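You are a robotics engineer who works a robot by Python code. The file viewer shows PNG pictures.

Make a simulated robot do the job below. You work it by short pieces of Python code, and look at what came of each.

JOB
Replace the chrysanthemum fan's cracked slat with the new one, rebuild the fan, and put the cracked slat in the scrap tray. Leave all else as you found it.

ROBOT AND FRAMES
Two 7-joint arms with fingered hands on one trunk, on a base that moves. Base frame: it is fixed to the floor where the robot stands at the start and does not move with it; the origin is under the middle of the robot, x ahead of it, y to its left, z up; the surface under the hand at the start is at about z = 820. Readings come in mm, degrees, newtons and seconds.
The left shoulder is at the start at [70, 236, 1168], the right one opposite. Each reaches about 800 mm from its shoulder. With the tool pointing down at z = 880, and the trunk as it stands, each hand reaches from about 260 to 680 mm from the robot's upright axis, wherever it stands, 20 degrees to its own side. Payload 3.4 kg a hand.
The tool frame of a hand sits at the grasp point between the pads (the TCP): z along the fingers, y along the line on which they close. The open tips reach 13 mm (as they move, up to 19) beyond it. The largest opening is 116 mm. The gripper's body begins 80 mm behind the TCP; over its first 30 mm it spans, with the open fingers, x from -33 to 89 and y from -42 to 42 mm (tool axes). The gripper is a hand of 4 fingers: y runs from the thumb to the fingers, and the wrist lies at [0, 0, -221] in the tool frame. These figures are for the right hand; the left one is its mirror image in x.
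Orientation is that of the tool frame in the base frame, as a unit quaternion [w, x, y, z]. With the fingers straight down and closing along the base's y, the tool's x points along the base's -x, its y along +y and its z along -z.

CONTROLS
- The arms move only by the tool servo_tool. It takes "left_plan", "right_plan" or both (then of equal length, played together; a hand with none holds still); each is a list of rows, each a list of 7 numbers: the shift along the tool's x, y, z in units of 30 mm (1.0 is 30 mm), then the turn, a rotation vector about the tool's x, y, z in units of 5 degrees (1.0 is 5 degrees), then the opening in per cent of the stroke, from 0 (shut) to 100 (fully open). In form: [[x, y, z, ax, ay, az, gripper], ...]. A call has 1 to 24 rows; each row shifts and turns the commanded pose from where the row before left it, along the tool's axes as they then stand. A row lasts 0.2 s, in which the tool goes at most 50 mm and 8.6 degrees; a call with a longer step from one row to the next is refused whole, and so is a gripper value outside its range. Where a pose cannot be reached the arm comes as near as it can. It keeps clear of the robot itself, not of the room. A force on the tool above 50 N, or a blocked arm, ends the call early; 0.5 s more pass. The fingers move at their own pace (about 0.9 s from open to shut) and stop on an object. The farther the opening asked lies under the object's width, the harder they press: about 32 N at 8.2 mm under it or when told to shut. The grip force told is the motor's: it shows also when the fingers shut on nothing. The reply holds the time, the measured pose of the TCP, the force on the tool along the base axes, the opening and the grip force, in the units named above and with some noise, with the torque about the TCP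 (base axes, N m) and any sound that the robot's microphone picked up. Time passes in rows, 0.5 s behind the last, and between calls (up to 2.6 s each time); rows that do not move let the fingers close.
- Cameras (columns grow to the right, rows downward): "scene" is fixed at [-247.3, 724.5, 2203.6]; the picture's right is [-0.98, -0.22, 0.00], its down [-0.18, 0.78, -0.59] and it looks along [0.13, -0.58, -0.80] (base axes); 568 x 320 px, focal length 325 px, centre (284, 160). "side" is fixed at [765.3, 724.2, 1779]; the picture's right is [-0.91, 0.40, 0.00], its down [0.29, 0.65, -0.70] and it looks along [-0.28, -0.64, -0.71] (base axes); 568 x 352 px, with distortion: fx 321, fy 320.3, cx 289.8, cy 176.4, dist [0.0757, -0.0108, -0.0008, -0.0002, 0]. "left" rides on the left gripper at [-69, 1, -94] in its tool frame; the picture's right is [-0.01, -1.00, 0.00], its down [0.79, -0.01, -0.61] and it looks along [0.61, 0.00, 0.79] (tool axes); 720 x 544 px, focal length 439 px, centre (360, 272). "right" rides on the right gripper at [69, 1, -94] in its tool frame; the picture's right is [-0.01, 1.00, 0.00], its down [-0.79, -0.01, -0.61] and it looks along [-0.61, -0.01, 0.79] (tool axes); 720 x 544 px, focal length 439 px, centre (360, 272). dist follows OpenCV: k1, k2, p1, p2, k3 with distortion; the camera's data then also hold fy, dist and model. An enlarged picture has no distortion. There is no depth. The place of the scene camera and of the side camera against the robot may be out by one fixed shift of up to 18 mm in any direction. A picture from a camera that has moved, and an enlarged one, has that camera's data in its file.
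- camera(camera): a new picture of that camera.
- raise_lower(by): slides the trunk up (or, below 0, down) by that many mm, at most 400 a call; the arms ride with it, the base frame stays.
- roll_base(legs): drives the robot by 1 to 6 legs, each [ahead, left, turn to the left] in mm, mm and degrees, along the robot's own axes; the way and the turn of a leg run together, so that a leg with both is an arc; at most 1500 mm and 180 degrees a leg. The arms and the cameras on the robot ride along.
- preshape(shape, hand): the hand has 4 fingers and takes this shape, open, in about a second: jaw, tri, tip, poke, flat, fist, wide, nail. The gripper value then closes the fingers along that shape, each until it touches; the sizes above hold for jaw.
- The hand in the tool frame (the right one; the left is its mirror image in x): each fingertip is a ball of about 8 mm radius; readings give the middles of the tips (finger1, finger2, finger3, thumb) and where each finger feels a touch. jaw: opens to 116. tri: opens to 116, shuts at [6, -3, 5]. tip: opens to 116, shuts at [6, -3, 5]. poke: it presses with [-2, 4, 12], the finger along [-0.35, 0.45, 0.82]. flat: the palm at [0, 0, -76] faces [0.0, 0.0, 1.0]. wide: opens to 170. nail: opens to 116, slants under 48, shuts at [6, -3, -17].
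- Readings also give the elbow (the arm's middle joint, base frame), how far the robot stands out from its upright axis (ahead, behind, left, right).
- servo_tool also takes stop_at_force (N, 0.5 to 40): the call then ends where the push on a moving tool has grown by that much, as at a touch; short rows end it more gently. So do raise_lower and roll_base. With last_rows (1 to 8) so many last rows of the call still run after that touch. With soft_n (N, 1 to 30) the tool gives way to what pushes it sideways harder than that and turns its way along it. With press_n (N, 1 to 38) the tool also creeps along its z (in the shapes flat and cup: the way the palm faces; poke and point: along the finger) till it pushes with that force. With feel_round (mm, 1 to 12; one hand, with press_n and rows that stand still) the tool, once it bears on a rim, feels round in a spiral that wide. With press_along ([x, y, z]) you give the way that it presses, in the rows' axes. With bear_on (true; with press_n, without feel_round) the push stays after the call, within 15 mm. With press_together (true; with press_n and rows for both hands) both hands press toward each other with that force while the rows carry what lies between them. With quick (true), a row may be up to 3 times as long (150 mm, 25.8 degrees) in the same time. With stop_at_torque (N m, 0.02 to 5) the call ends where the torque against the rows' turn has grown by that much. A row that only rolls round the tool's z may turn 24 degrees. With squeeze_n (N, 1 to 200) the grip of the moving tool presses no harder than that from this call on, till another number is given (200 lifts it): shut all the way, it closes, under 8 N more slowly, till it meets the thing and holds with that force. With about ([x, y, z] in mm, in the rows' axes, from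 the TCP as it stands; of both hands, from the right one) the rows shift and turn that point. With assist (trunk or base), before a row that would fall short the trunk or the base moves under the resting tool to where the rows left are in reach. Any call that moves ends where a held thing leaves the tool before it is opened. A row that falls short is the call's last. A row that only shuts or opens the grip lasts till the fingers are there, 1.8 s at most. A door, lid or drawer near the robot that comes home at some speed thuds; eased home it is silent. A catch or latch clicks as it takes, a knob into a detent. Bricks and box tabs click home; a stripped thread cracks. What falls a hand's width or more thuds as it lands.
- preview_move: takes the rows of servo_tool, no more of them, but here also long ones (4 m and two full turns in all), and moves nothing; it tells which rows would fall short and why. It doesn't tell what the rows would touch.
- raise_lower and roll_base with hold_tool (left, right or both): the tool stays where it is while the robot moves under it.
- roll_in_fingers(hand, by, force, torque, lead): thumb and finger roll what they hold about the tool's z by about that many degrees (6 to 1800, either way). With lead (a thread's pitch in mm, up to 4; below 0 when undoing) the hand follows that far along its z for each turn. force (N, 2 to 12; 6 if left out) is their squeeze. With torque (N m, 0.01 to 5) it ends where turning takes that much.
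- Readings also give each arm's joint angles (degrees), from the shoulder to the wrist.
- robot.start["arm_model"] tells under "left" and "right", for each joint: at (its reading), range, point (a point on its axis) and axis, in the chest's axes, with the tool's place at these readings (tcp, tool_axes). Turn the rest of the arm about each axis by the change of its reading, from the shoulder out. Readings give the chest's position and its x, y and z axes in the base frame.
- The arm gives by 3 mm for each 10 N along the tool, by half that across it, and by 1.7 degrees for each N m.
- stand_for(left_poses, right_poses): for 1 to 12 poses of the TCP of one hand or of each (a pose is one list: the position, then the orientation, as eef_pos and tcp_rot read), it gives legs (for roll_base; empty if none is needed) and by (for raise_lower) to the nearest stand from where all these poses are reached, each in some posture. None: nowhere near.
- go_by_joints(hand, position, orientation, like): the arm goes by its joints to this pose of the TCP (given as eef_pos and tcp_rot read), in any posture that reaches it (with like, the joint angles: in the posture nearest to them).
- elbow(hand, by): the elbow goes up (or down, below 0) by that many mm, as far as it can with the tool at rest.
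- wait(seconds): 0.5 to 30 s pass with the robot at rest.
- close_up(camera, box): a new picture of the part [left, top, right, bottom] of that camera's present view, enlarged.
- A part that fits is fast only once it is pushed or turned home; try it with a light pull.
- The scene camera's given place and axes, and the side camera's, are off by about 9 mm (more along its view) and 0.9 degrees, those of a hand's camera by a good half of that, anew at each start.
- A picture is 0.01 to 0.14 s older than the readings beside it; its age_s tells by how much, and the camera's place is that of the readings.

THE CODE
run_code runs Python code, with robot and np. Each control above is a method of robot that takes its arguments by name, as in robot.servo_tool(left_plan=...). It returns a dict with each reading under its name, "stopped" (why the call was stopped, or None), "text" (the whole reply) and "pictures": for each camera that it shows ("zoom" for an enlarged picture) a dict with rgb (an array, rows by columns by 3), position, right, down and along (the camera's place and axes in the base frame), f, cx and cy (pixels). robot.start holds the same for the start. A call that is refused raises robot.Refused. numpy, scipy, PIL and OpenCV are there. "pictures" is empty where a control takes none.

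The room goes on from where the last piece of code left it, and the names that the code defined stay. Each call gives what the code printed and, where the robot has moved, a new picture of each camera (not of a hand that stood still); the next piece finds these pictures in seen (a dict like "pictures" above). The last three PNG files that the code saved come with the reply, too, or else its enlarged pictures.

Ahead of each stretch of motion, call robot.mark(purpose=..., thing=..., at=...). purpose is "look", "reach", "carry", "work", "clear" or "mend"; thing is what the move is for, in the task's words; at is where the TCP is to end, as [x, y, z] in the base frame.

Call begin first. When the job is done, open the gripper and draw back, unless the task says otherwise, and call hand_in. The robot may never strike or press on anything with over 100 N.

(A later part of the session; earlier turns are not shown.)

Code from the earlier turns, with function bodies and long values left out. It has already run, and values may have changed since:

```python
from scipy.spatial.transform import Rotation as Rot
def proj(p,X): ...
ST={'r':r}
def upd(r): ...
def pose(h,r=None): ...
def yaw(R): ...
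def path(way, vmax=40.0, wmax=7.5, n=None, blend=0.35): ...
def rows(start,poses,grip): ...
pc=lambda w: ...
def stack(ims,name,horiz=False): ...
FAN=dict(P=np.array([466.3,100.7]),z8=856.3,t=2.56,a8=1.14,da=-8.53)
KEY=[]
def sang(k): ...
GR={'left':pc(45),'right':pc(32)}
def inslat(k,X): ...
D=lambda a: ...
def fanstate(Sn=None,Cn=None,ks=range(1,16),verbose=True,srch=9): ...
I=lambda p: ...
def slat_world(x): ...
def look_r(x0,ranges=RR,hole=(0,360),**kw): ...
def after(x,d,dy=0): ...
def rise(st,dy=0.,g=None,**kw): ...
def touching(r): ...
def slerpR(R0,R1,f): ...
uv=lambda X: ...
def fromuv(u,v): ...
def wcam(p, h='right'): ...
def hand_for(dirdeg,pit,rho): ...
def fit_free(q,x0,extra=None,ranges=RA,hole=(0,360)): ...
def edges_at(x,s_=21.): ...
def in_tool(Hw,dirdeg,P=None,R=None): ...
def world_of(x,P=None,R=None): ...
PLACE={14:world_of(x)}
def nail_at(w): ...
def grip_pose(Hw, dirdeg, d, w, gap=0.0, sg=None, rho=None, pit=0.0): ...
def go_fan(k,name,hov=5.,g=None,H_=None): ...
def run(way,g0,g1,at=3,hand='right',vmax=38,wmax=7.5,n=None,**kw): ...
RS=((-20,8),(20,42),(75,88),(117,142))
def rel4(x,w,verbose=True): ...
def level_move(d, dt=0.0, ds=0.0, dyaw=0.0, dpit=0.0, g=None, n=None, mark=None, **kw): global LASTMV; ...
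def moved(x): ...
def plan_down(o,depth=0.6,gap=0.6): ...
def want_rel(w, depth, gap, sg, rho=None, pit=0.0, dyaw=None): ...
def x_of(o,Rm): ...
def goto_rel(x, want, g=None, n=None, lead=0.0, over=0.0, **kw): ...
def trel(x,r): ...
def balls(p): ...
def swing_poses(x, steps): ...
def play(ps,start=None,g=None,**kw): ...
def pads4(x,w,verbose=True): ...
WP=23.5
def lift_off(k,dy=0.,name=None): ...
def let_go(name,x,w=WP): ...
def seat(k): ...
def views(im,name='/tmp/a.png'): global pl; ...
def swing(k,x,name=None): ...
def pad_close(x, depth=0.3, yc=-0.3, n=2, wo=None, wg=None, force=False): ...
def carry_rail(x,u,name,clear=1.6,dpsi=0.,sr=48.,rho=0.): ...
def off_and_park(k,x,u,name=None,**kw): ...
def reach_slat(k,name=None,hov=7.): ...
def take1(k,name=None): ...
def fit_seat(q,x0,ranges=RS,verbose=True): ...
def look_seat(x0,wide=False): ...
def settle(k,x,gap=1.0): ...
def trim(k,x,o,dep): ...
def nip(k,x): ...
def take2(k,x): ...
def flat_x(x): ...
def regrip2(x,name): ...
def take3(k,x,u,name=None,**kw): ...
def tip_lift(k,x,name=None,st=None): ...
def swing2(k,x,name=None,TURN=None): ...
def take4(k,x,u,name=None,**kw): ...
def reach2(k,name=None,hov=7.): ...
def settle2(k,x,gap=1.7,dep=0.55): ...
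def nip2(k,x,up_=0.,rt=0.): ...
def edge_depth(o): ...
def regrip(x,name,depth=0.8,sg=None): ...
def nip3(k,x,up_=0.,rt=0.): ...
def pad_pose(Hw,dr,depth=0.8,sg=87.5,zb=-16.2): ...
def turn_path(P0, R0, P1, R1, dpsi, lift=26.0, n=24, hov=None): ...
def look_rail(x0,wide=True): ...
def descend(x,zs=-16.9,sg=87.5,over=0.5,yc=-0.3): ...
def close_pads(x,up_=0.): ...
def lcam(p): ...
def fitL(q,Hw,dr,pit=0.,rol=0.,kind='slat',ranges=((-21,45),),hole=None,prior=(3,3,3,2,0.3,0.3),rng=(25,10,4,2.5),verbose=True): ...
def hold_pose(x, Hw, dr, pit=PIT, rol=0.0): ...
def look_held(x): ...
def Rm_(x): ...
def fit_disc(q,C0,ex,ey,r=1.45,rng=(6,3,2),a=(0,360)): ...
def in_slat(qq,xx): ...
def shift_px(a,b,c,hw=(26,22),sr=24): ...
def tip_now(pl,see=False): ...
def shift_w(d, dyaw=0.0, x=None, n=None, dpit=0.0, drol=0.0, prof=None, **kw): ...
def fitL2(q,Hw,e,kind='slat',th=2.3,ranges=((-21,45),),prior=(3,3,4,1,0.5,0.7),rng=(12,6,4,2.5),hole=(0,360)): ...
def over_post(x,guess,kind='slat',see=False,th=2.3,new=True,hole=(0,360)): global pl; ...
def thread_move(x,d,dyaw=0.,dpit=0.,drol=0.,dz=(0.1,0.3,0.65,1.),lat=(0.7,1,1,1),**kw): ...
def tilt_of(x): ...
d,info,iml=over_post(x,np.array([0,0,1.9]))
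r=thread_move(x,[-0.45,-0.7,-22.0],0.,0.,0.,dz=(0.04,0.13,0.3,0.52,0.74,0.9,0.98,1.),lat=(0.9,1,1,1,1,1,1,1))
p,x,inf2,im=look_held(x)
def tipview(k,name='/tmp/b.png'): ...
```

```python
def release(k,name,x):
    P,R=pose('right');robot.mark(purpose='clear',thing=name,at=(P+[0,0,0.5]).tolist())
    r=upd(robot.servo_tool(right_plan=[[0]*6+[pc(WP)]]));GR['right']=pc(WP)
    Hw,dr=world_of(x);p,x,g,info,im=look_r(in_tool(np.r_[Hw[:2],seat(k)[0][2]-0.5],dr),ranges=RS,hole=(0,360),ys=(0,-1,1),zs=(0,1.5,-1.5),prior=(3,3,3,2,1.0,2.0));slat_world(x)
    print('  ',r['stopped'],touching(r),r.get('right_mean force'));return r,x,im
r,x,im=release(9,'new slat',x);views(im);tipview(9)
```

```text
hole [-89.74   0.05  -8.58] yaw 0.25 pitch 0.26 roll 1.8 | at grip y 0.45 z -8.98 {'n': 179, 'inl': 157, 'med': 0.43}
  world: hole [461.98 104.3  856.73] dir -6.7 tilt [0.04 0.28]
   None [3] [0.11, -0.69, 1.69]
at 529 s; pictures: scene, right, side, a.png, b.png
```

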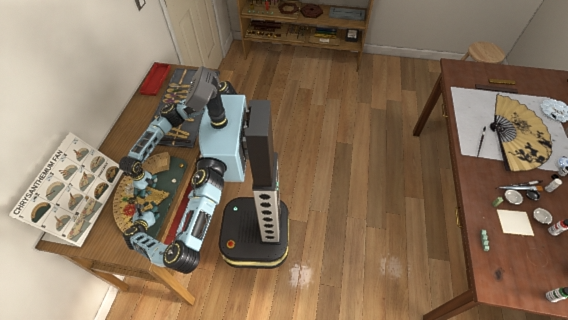

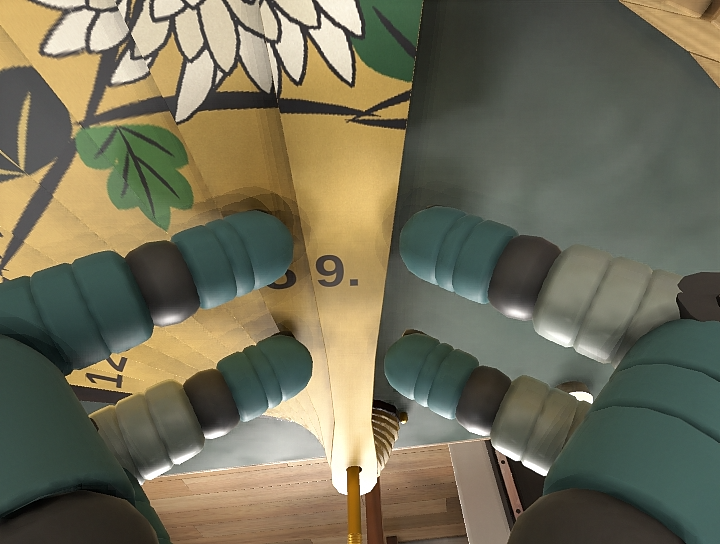

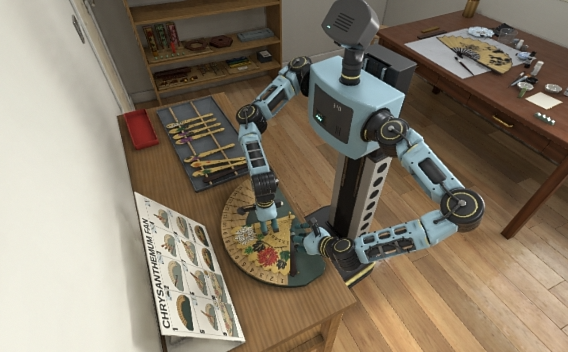

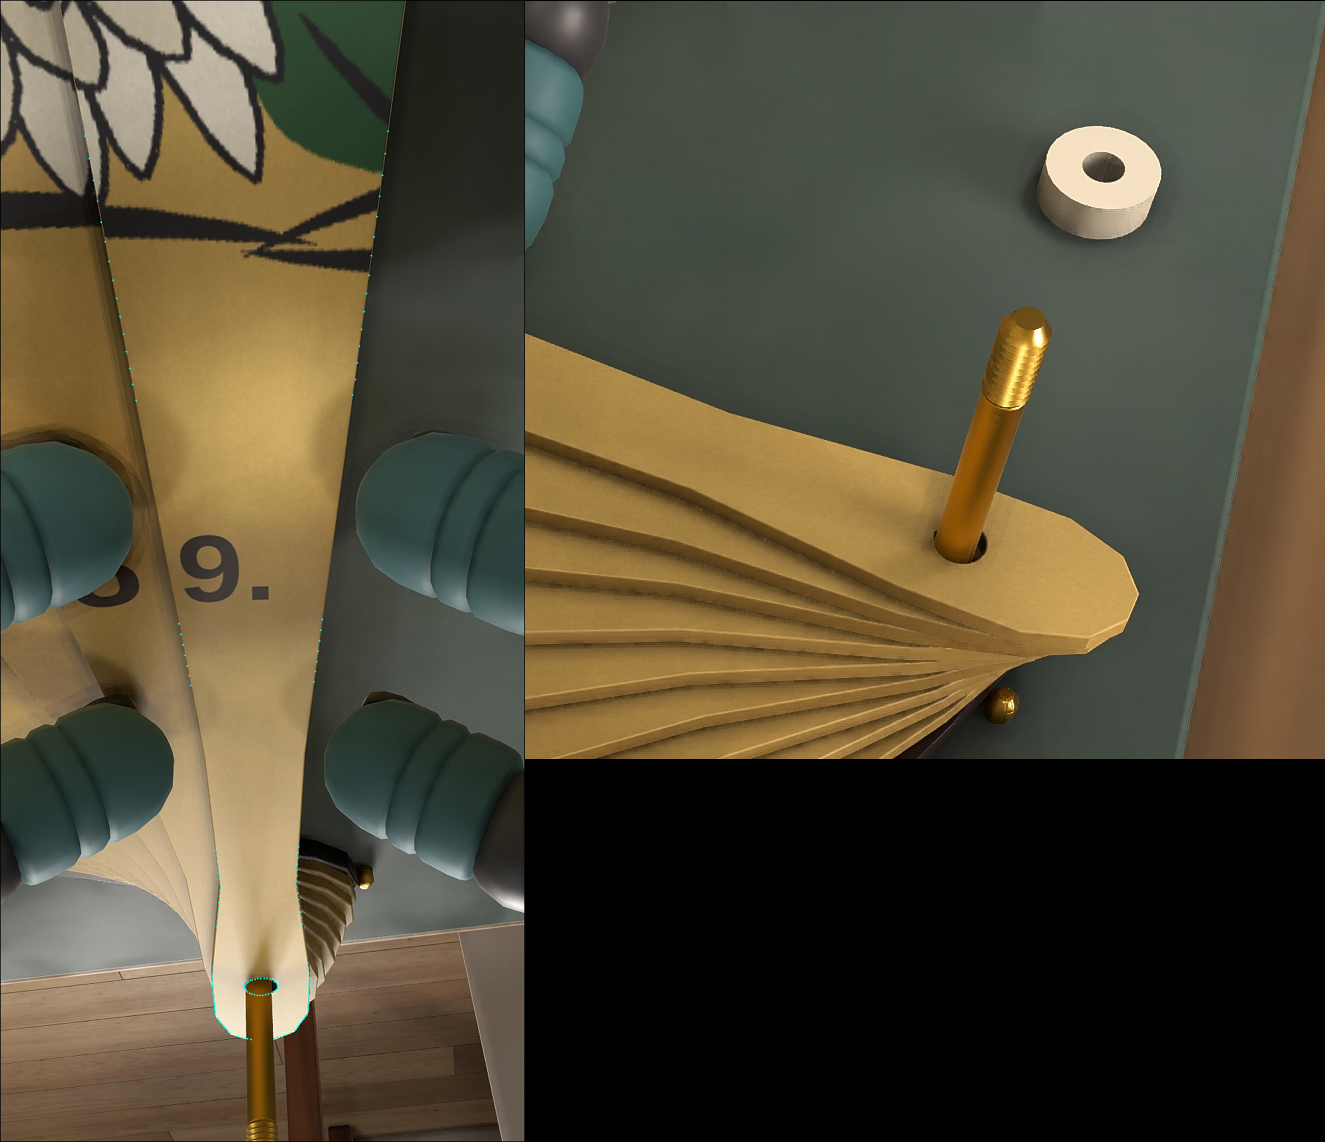

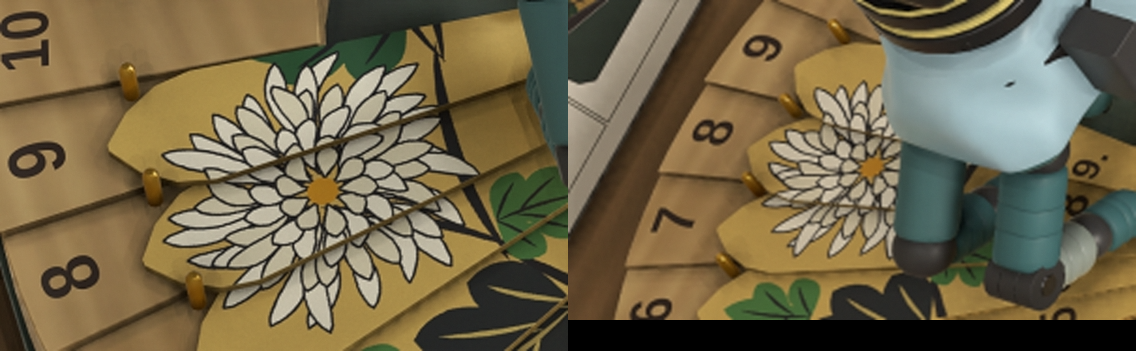

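```python
def reach_rail(k,name=None,hov=16.,pose_=None):
    name=name or 'slat %d'%k
    P,R=pose('right');Pn,Rn=pose_ or pad_pose(*PLACE[k]);d=Pn[:2]-P[:2];L=np.linalg.norm(d);d/=L;zt=max(886,P[2]+26)
    way=[(P+[0,0,16],R),(np.r_[P[:2]+45*d,zt],slerpR(R,Rn,0.08)),(np.r_[P[:2]+max(230,L-250)*d,zt+2],slerpR(R,Rn,0.7)),(np.r_[Pn[:2]-35*d,Pn[2]+hov+24],slerpR(R,Rn,0.99)),(Pn+[0,0,hov+3],Rn)]
    robot.mark(purpose='reach',thing=name,at=Pn.tolist())
    w=[pose('right')]+way;ps=path(w,42,7.5)+[(Pn+[0,0,hov],Rn)];print(len(ps))
    r=upd(robot.servo_tool(right_plan=rows(w[0],ps,GR['right'])));assert r['stopped'] is None,r['stopped']
    return r
def fetch(k):
    r=reach_rail(k);p,x,info,im=look_rail(in_tool(*PLACE[k]));views(im)
    assert info['inl']>0.85*info['n']
    r,x,o,info,im=descend(x,zs=-16.8,over=0.2);views(im)
    return r,x,o,info
r,x,o,info=fetch(10)
```

```text
20
  hole [-91.71  -0.93  -2.81] yaw -0.16 pitch -0.06 roll -0.2 | at grip y -1.19 z -2.71 {'n': 182, 'inl': 173, 'med': 0.28}
  world: hole [ 557.48 -607.5   833.13] dir 5.4 tilt [0.05 0.25]
  move: down 14.29 side [-4.22 -0.86 -0.  ] turn [-0.24 -0.06 -0.16]
  hole [-86.27  -0.1  -17.06] yaw 0.38 pitch 0.08 roll -0.5 | at grip y 0.47 z -17.19 {'n': 182, 'inl': 176, 'med': 0.34}
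  world: hole [ 557.45 -606.68  832.47] dir 5.4 tilt [0.08 0.57]
  inner: left gap 5.67 depth 0.79 | right gap 3.85 depth 1.11   outer: left gap 3.07 depth 0.84 | right gap 0.74 depth 1.16
   None [2] [0.1, -0.8, 2.0] [643.3, -598.2, 815.4]
at 536 s; pictures: scene, right, side, a.png
```

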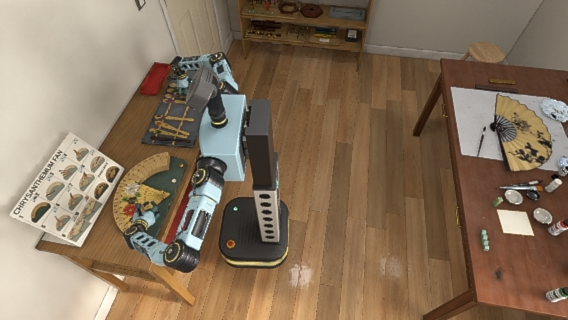

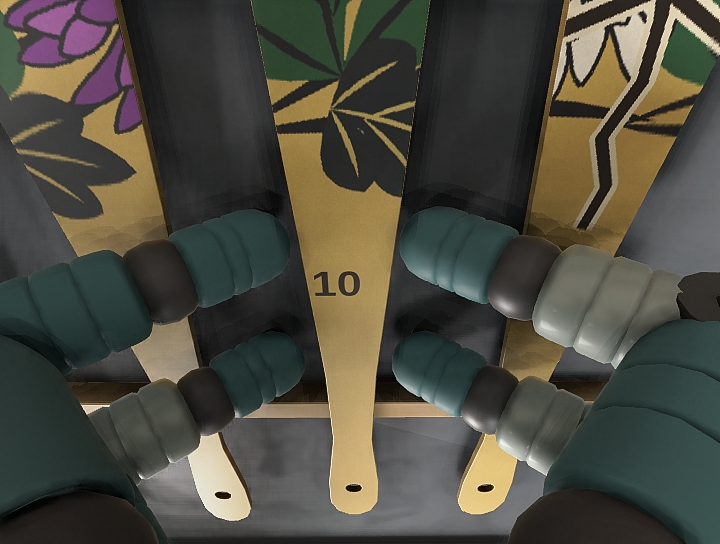

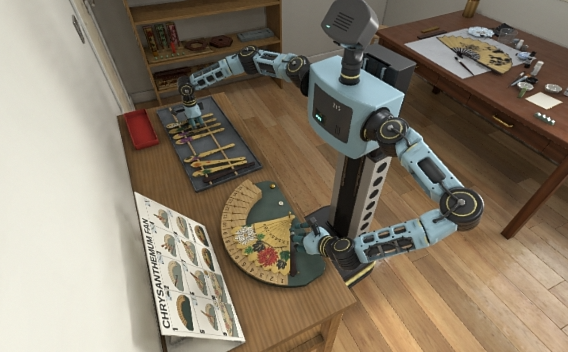

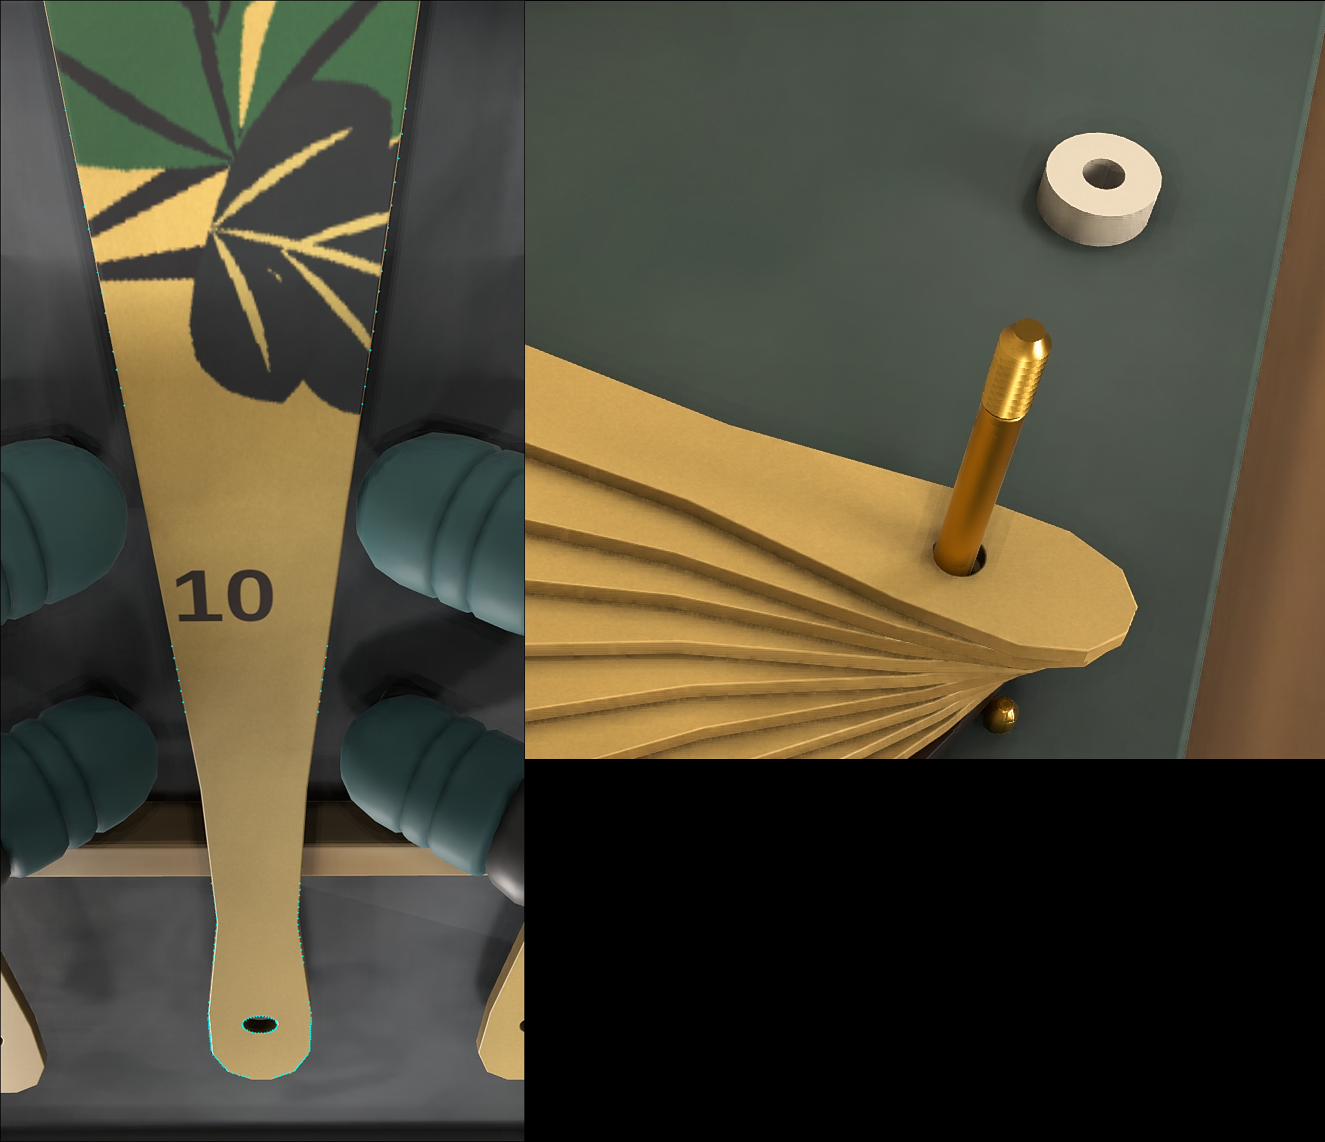

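```python
POST=np.array([463.3,104.8,889.])
def carry_post(k,x,name=None,above=10.5,dr=None,pit=-1.2):
    name=name or 'slat %d'%k;dr=sang(k)+0.35 if dr is None else dr
    P,R=pose('right');Pt,Rt=hold_pose(x,POST+[0,0,above],dr,pit=pit);d=Pt[:2]-P[:2];L=np.linalg.norm(d);d/=L;zt=Pt[2]+10
    way=[(P+[0,0,18],R),(np.r_[P[:2]+min(70,L*0.3)*d,max(P[2]+55,zt-18)],slerpR(R,Rt,0.06)),(np.r_[P[:2]+max(L*0.45,L-260)*d,zt+2],slerpR(R,Rt,0.5)),(np.r_[Pt[:2]-35*d,zt-2],slerpR(R,Rt,0.98)),(Pt+np.r_[-3*d,1.],Rt)]
    robot.mark(purpose='carry',thing=name+': onto the post',at=hold_pose(x,np.r_[POST[:2],seat(k)[0][2]+11],dr,pit=pit)[0].tolist())
    w=[pose('right')]+way;ps=path(w,40,7)+[(Pt,Rt)];print(len(ps),Pt)
    r=upd(robot.servo_tool(right_plan=rows(w[0],ps,GR['right'])));assert r['stopped'] is None,r['stopped']
    return r
def both(x,guess=None,**kw):
    p,x,inf2,im=look_held(x);Hw,dr=world_of(x)
    if guess is None: guess=Hw-POST
    d,info,iml=over_post(x,guess,**kw);print('  by the arm: tip minus hole',(POST-Hw).round(2),touching(ST['r']),ST['r']['right_wrist_force'])
    stack([im.resize((525,1142)),iml.crop((300,0,1060,700))],'/tmp/a.png',True)
    return x,d,info,inf2
r,x,g,info,im=close_pads(x,0.3);views(im)
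assert len(touching(r))==4 and g[2]<-17.2
r=carry_post(10,x)
x,d,info,inf2=both(x)
```

```text
hole [-86.04  -0.23 -18.62] yaw 0.05 pitch -0.25 roll -1.1 | at grip y -0.15 z -18.25 {'n': 182, 'inl': 175, 'med': 0.35}
  touches in slat frame [[105.1, 9.8, 1.0], [68.3, 6.1, 0.6], [67.9, -7.7, -0.4], [104.6, -11.3, 0.5]]
  w 17.0 g 5.8 F [-0.66, -0.41, -0.12] [0, 1, 2, 3] [[18.8, 15.4, -17.8], [-19.3, 14.3, -18.8], [-18.9, -14.5, -18.7], [19.4, -16.0, -18.3]]
21 [546.12  82.69 879.45]
  hole [-87.09  -1.43 -16.76] yaw 0.78 pitch 0.21 roll 0.0 | at grip y -0.25 z -17.08 {'n': 181, 'inl': 166, 'med': 0.35}
  world: hole [466.39 106.28 895.4 ] dir -16.0 tilt [-0.6  -0.84]
  L: hole [470.02  99.77 895.51] dir -15.58 pitch -0.51 roll 1.05 {'n': 154, 'inl': 149, 'med': 0.35}
  tip shift px [0.1 0.8] match 0.85 | tip minus hole [-2.32 -1.33 -7.28]
  by the arm: tip minus hole [-3.09 -1.48 -6.4 ] [0, 1, 2, 3] [0.5, -0.2, -0.8]
at 543 s; pictures: scene, right, side, a.png
```

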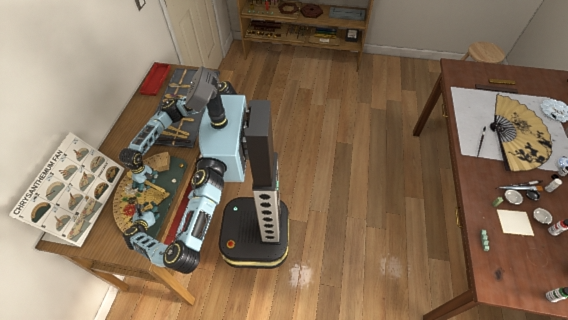

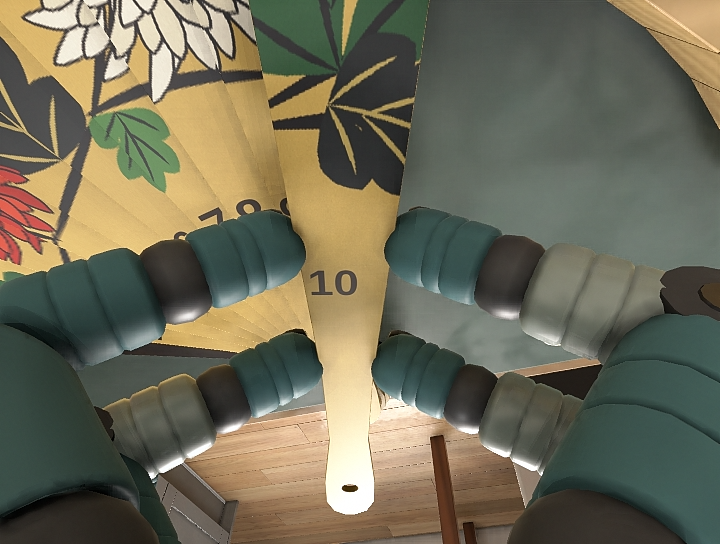

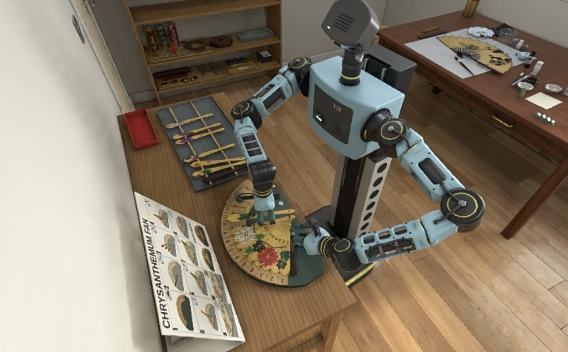

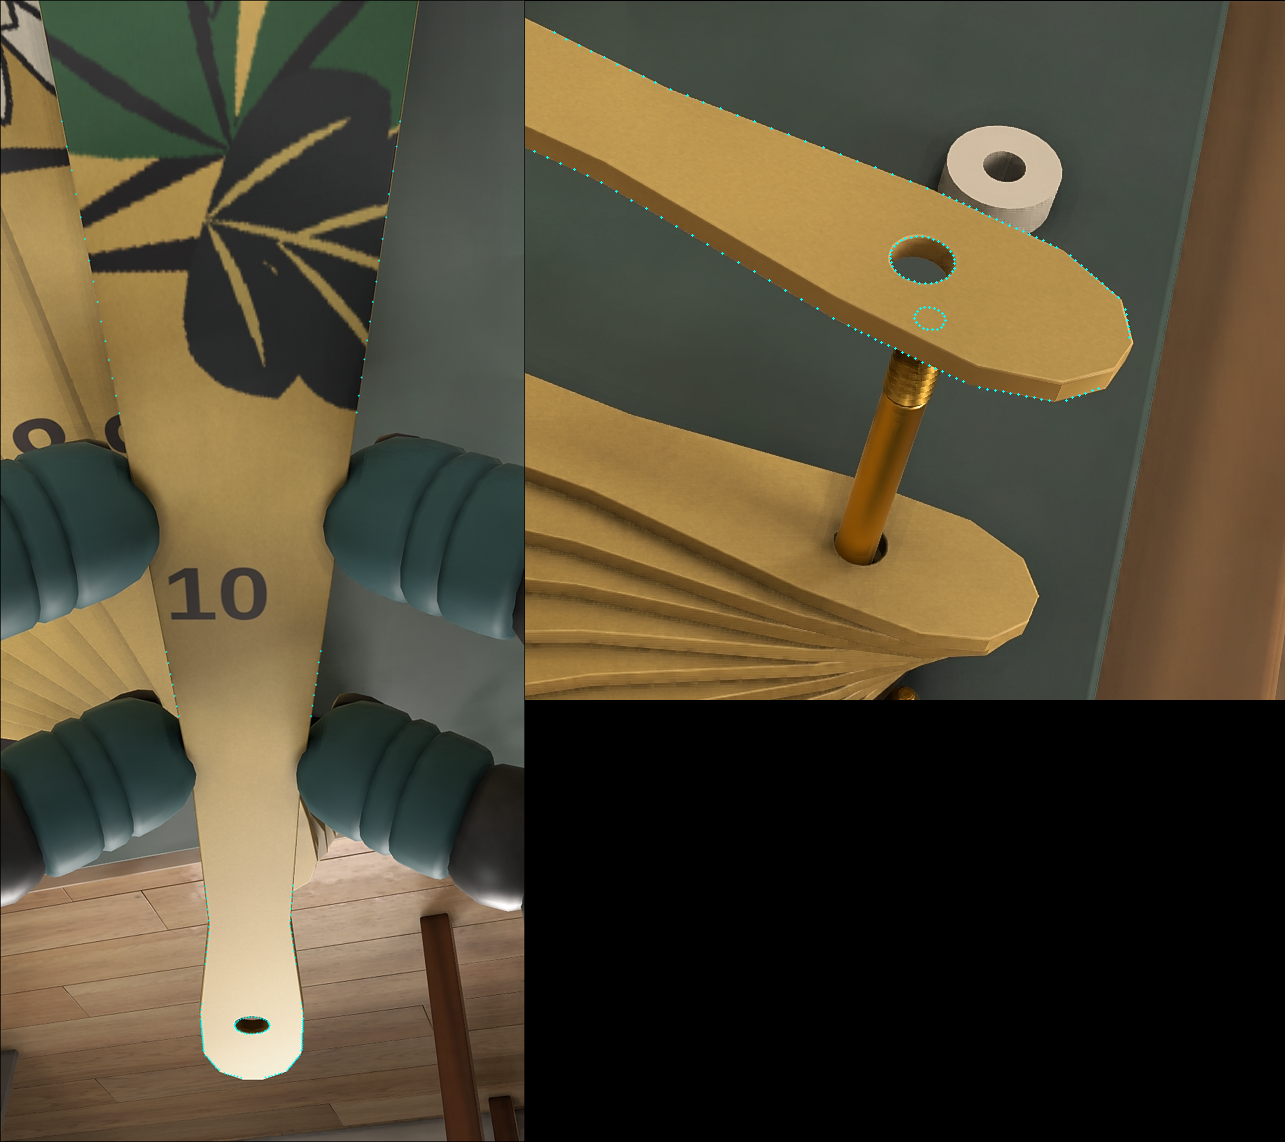

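```python
def enter(k,x,d,dr=None,pit=-1.3,top=1.9,**kw):
    dr=sang(k)+0.3 if dr is None else dr;y_,p_,r_=tilt_of(x);dp=pit-p_
    r=thread_move(x,[d[0],d[1]+0.2,d[2]+top],dr-y_,dp if abs(dp)>0.6 else 0.,-r_ if abs(r_)>3 else 0.,dz=(0.08,0.3,0.6,0.87,1.),lat=(0.55,0.95,1,1,1))
    x,d,info,inf2=both(x,np.array([0,0,top]),**kw);return r,x,d,info
def slide(k,x,d,dr=None,N=(-16.8,-6.0),clear=0.9,top_prev=None):
    dr=sang(k)+0.3 if dr is None else dr;y_,p_,r_=tilt_of(x);P,R=pose('right')
    dzN=min((R@(np.array([e,N[0],N[1]])-x[:3]))[2] for e in (-19,19));top_prev=-34.5+2.4*(k-9) if top_prev is None else top_prev
    dz=top_prev+clear-dzN+d[2];print('  slide down %.1f'%-dz)
    n=int(np.clip(np.ceil(-dz/4.5)+3,4,9));v=np.sin(np.pi*(np.arange(n)+0.45)/(n+0.2))**1.3;f=np.cumsum(v)/v.sum()
    r=thread_move(x,[d[0],d[1]+0.2,dz],dr-y_ if abs(dr-y_)>0.12 else 0.,0.,0.,dz=f,lat=[0.9]+[1]*(n-1))
    p,x,inf2,im=look_held(x);print('  ',r['stopped'],r['right_wrist_force'],touching(r));views(im);tipview(k)
    return r,x,inf2
r,x,d,info=enter(10,x,d)
if info['inl']>0.85*info['n'] and np.hypot(d[0],d[1]+0.2)<1.35 and -3.6<d[2]<0.5:
    r,x,inf2=slide(10,x,d)
```

```text
hole [-86.95  -1.44 -16.81] yaw 0.79 pitch 0.21 roll 0.0 | at grip y -0.25 z -17.13 {'n': 182, 'inl': 169, 'med': 0.35}
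  world: hole [461.75 105.89 890.74] dir -15.3 tilt [-1.33 -1.08]
  L: hole [467.27  99.19 890.86] dir -15.02 pitch -1.19 roll 1.17 {'n': 154, 'inl': 148, 'med': 0.33}
  tip shift px [0.8 0.8] match 0.57 | tip minus hole [ 0.37 -0.77 -2.63]
  by the arm: tip minus hole [ 1.55 -1.09 -1.74] [0, 1, 2, 3] [0.5, -1.0, 0.2]
  slide down 20.5
  hole [-86.62  -2.78 -17.76] yaw 1.55 pitch -0.28 roll -0.2 | at grip y -0.43 z -17.34 {'n': 180, 'inl': 163, 'med': 0.33}
  world: hole [462.79 104.62 872.48] dir -15.7 tilt [-1.81 -0.68]
   None [-0.3, 0.8, 0.4] [0, 1, 2, 3]
at 546 s; pictures: scene, right, side, a.png, b.png
```

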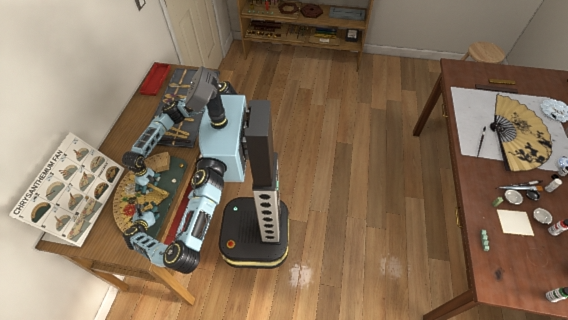

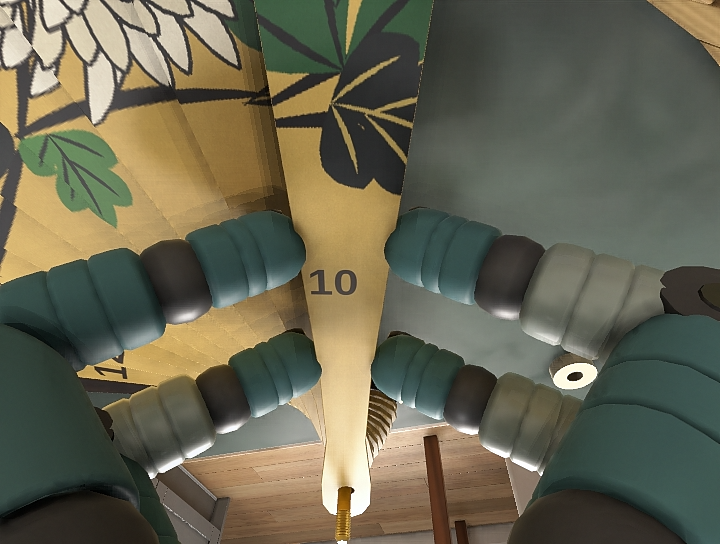

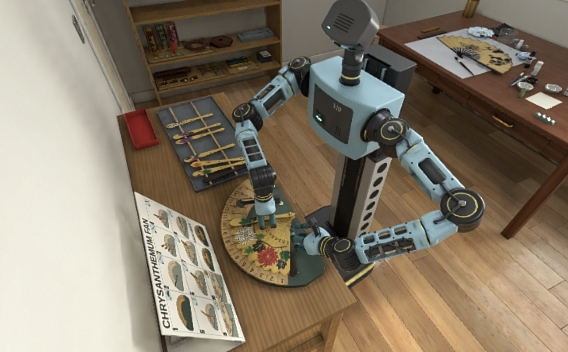

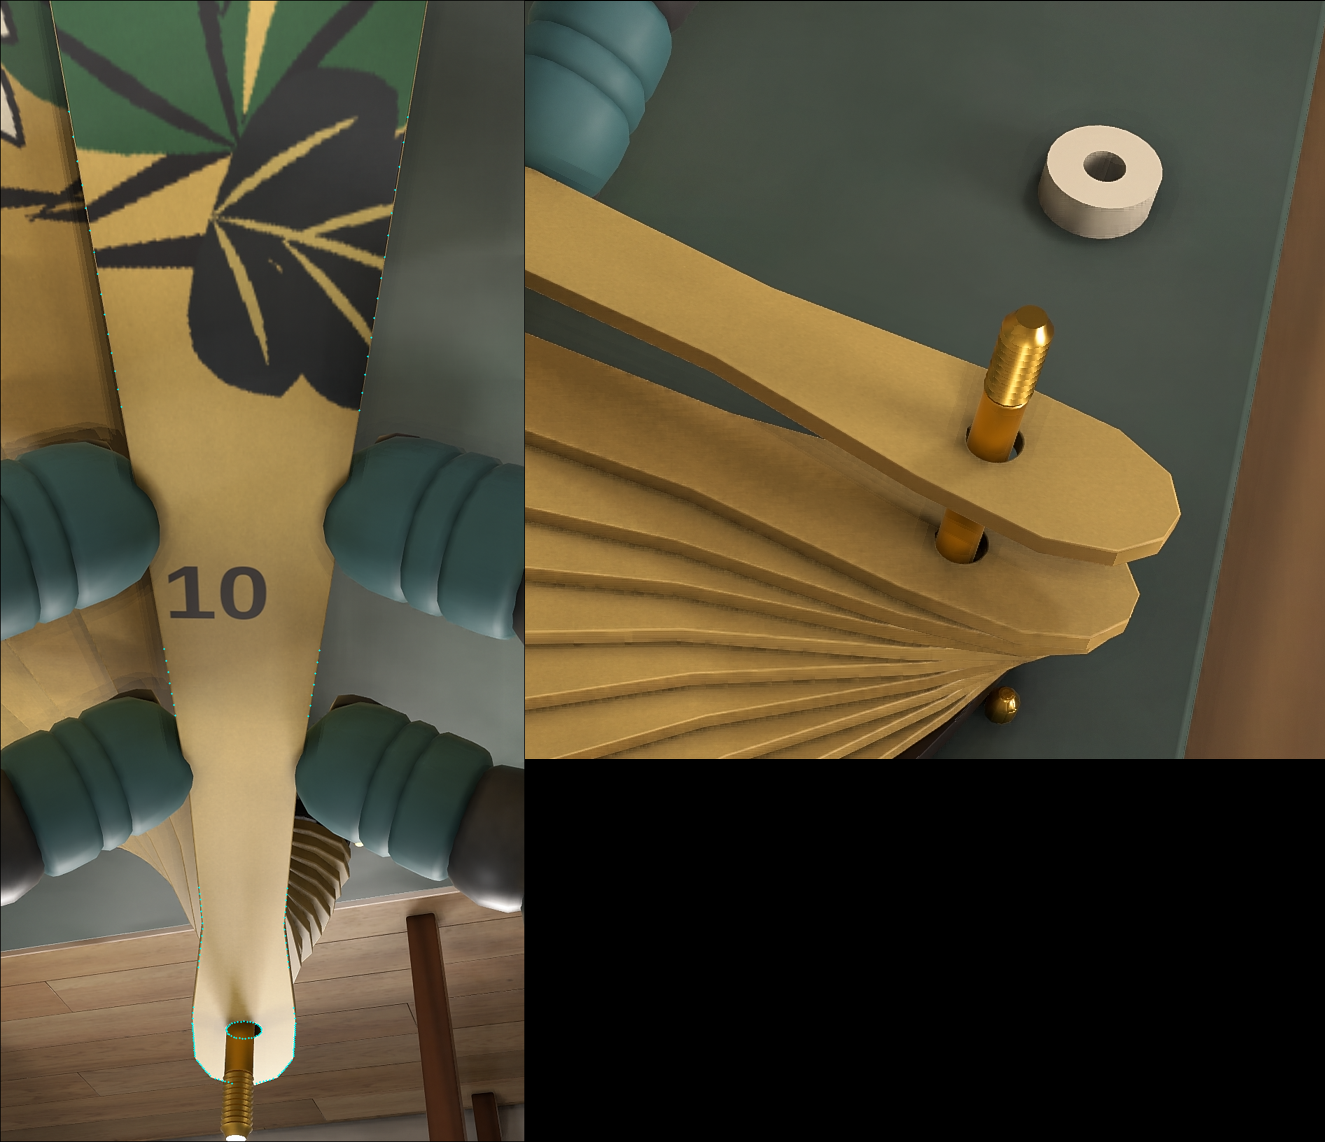

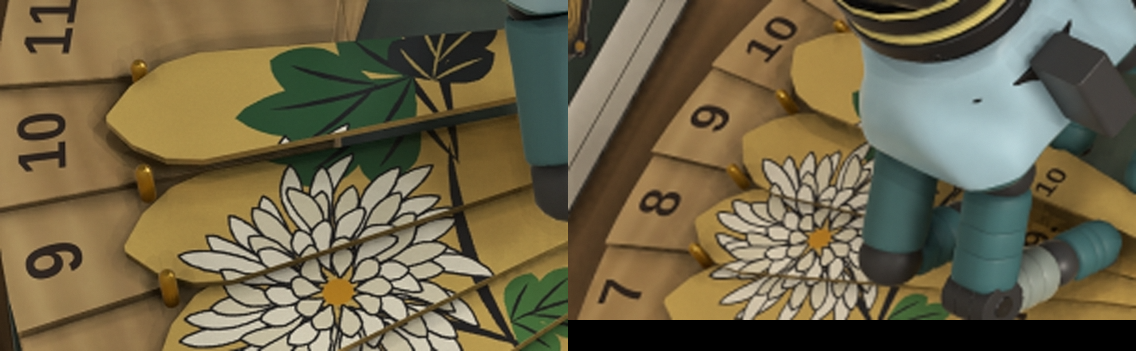

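```python
def aim(k,x,dy=0.,dz=0.,dr=None):
    dr=sang(k)+0.25 if dr is None else dr;y_,p_,r_=tilt_of(x);lf=D(dr+90)
    r=thread_move(x,lf*dy+[0,0,dz],dr-y_,dz=(0.7,1.),lat=(0.7,1.))
    p,x,inf2,im=look_held(x);print('  ',r['stopped'],r['right_wrist_force'],touching(r));views(im);tipview(k);return r,x
r,x=aim(10,x,0.35,-0.5)
if abs(tilt_of(x)[0]-(sang(10)+0.28))<0.22:
    r,x,im=release(10,'slat 10',x);views(im);tipview(10)
```

```text
hole [-86.72  -1.53 -17.22] yaw 0.91 pitch -0.01 roll 0.5 | at grip y -0.15 z -17.21 {'n': 182, 'inl': 167, 'med': 0.36}
  world: hole [463.52 104.82 871.66] dir -14.8 tilt [-1.63 -1.28]
   None [0.1, 0.8, 0.3] [0, 1, 2, 3]
at 547 s; pictures: scene, side, a.png, b.png
```

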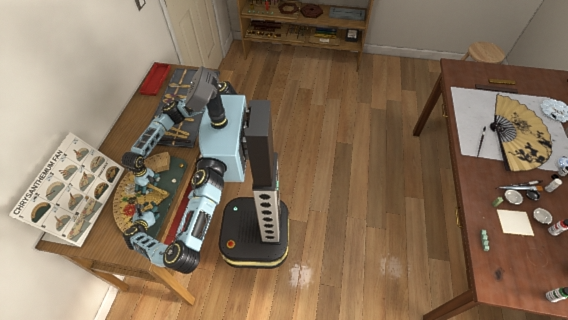

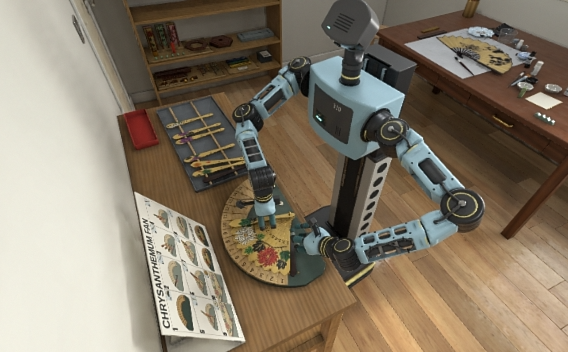

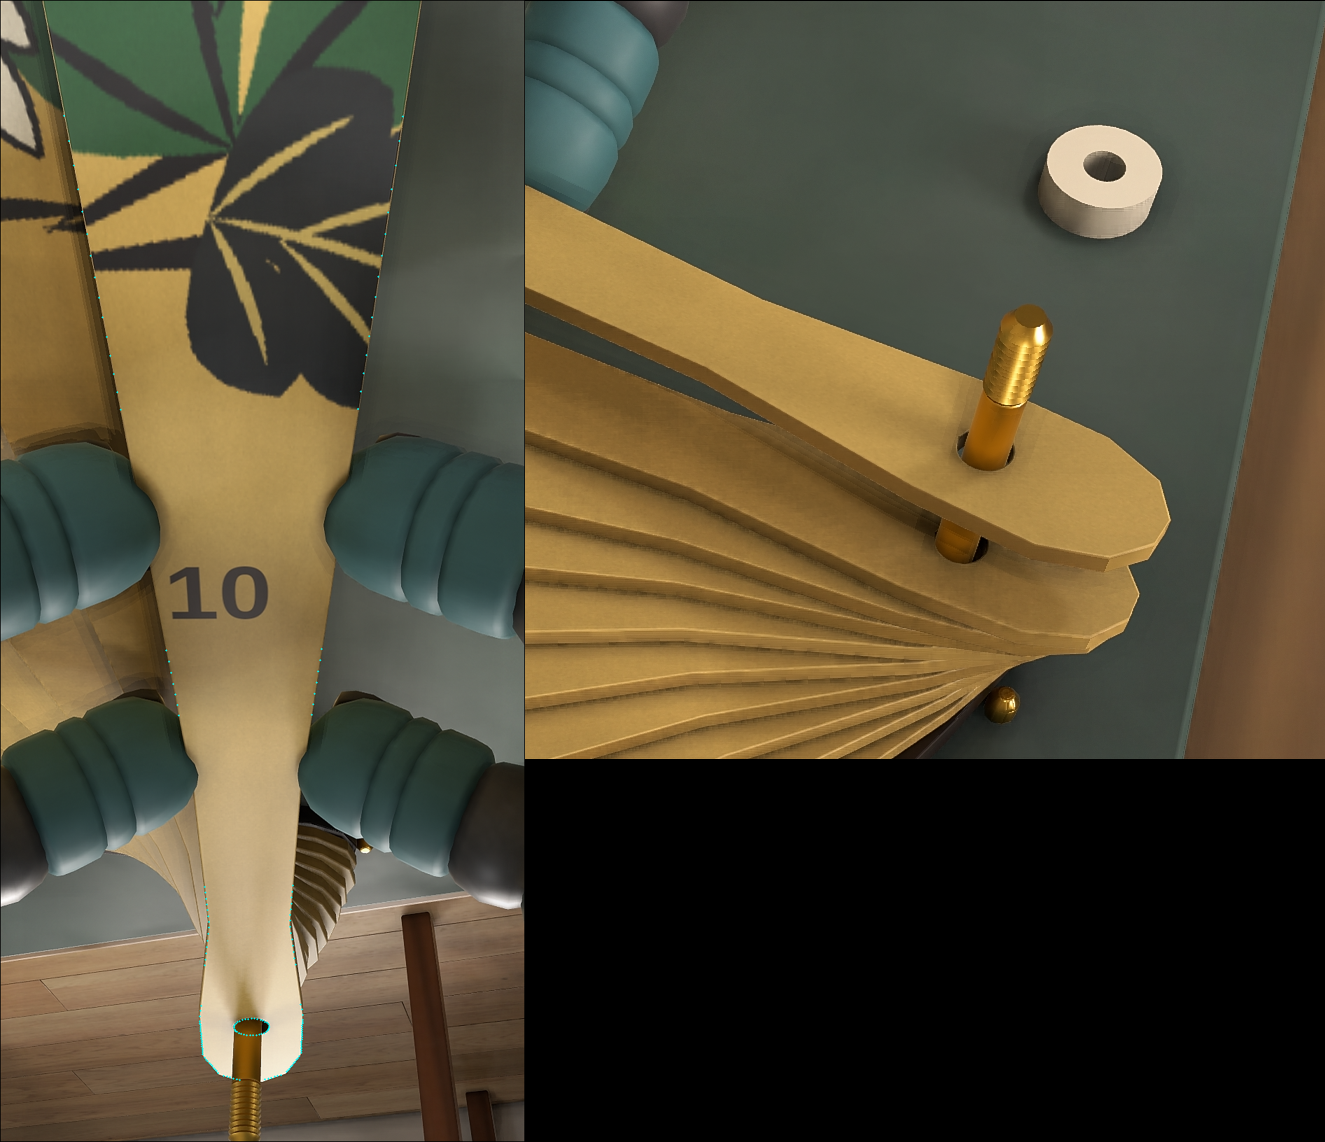

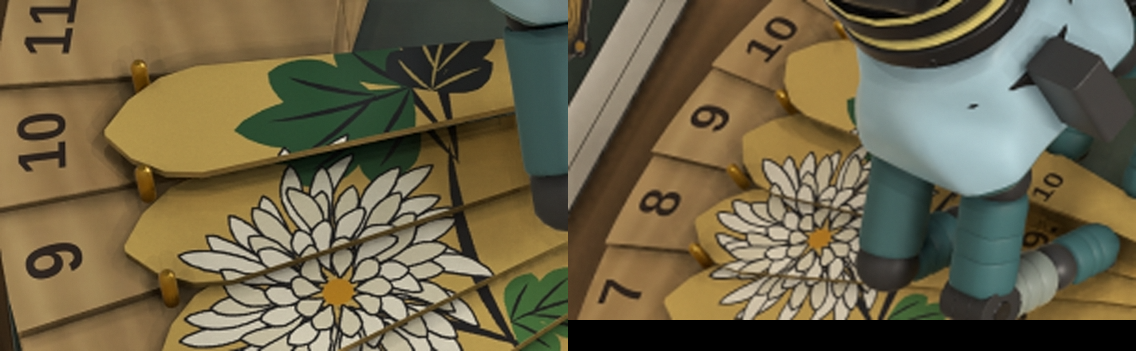

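```python
r,x,im=release(10,'slat 10',x);views(im);tipview(10)
```

```text
hole [-87.17  -1.55  -5.19] yaw 0.93 pitch 1.81 roll -1.0 | at grip y -0.14 z -7.94 {'n': 179, 'inl': 156, 'med': 0.39}
  world: hole [462.81 104.86 859.75] dir -14.6 tilt [0.19 0.22]
   None [] [0.11, 0.48, 0.05]
at 548 s; pictures: scene, right, side, a.png, b.png
```

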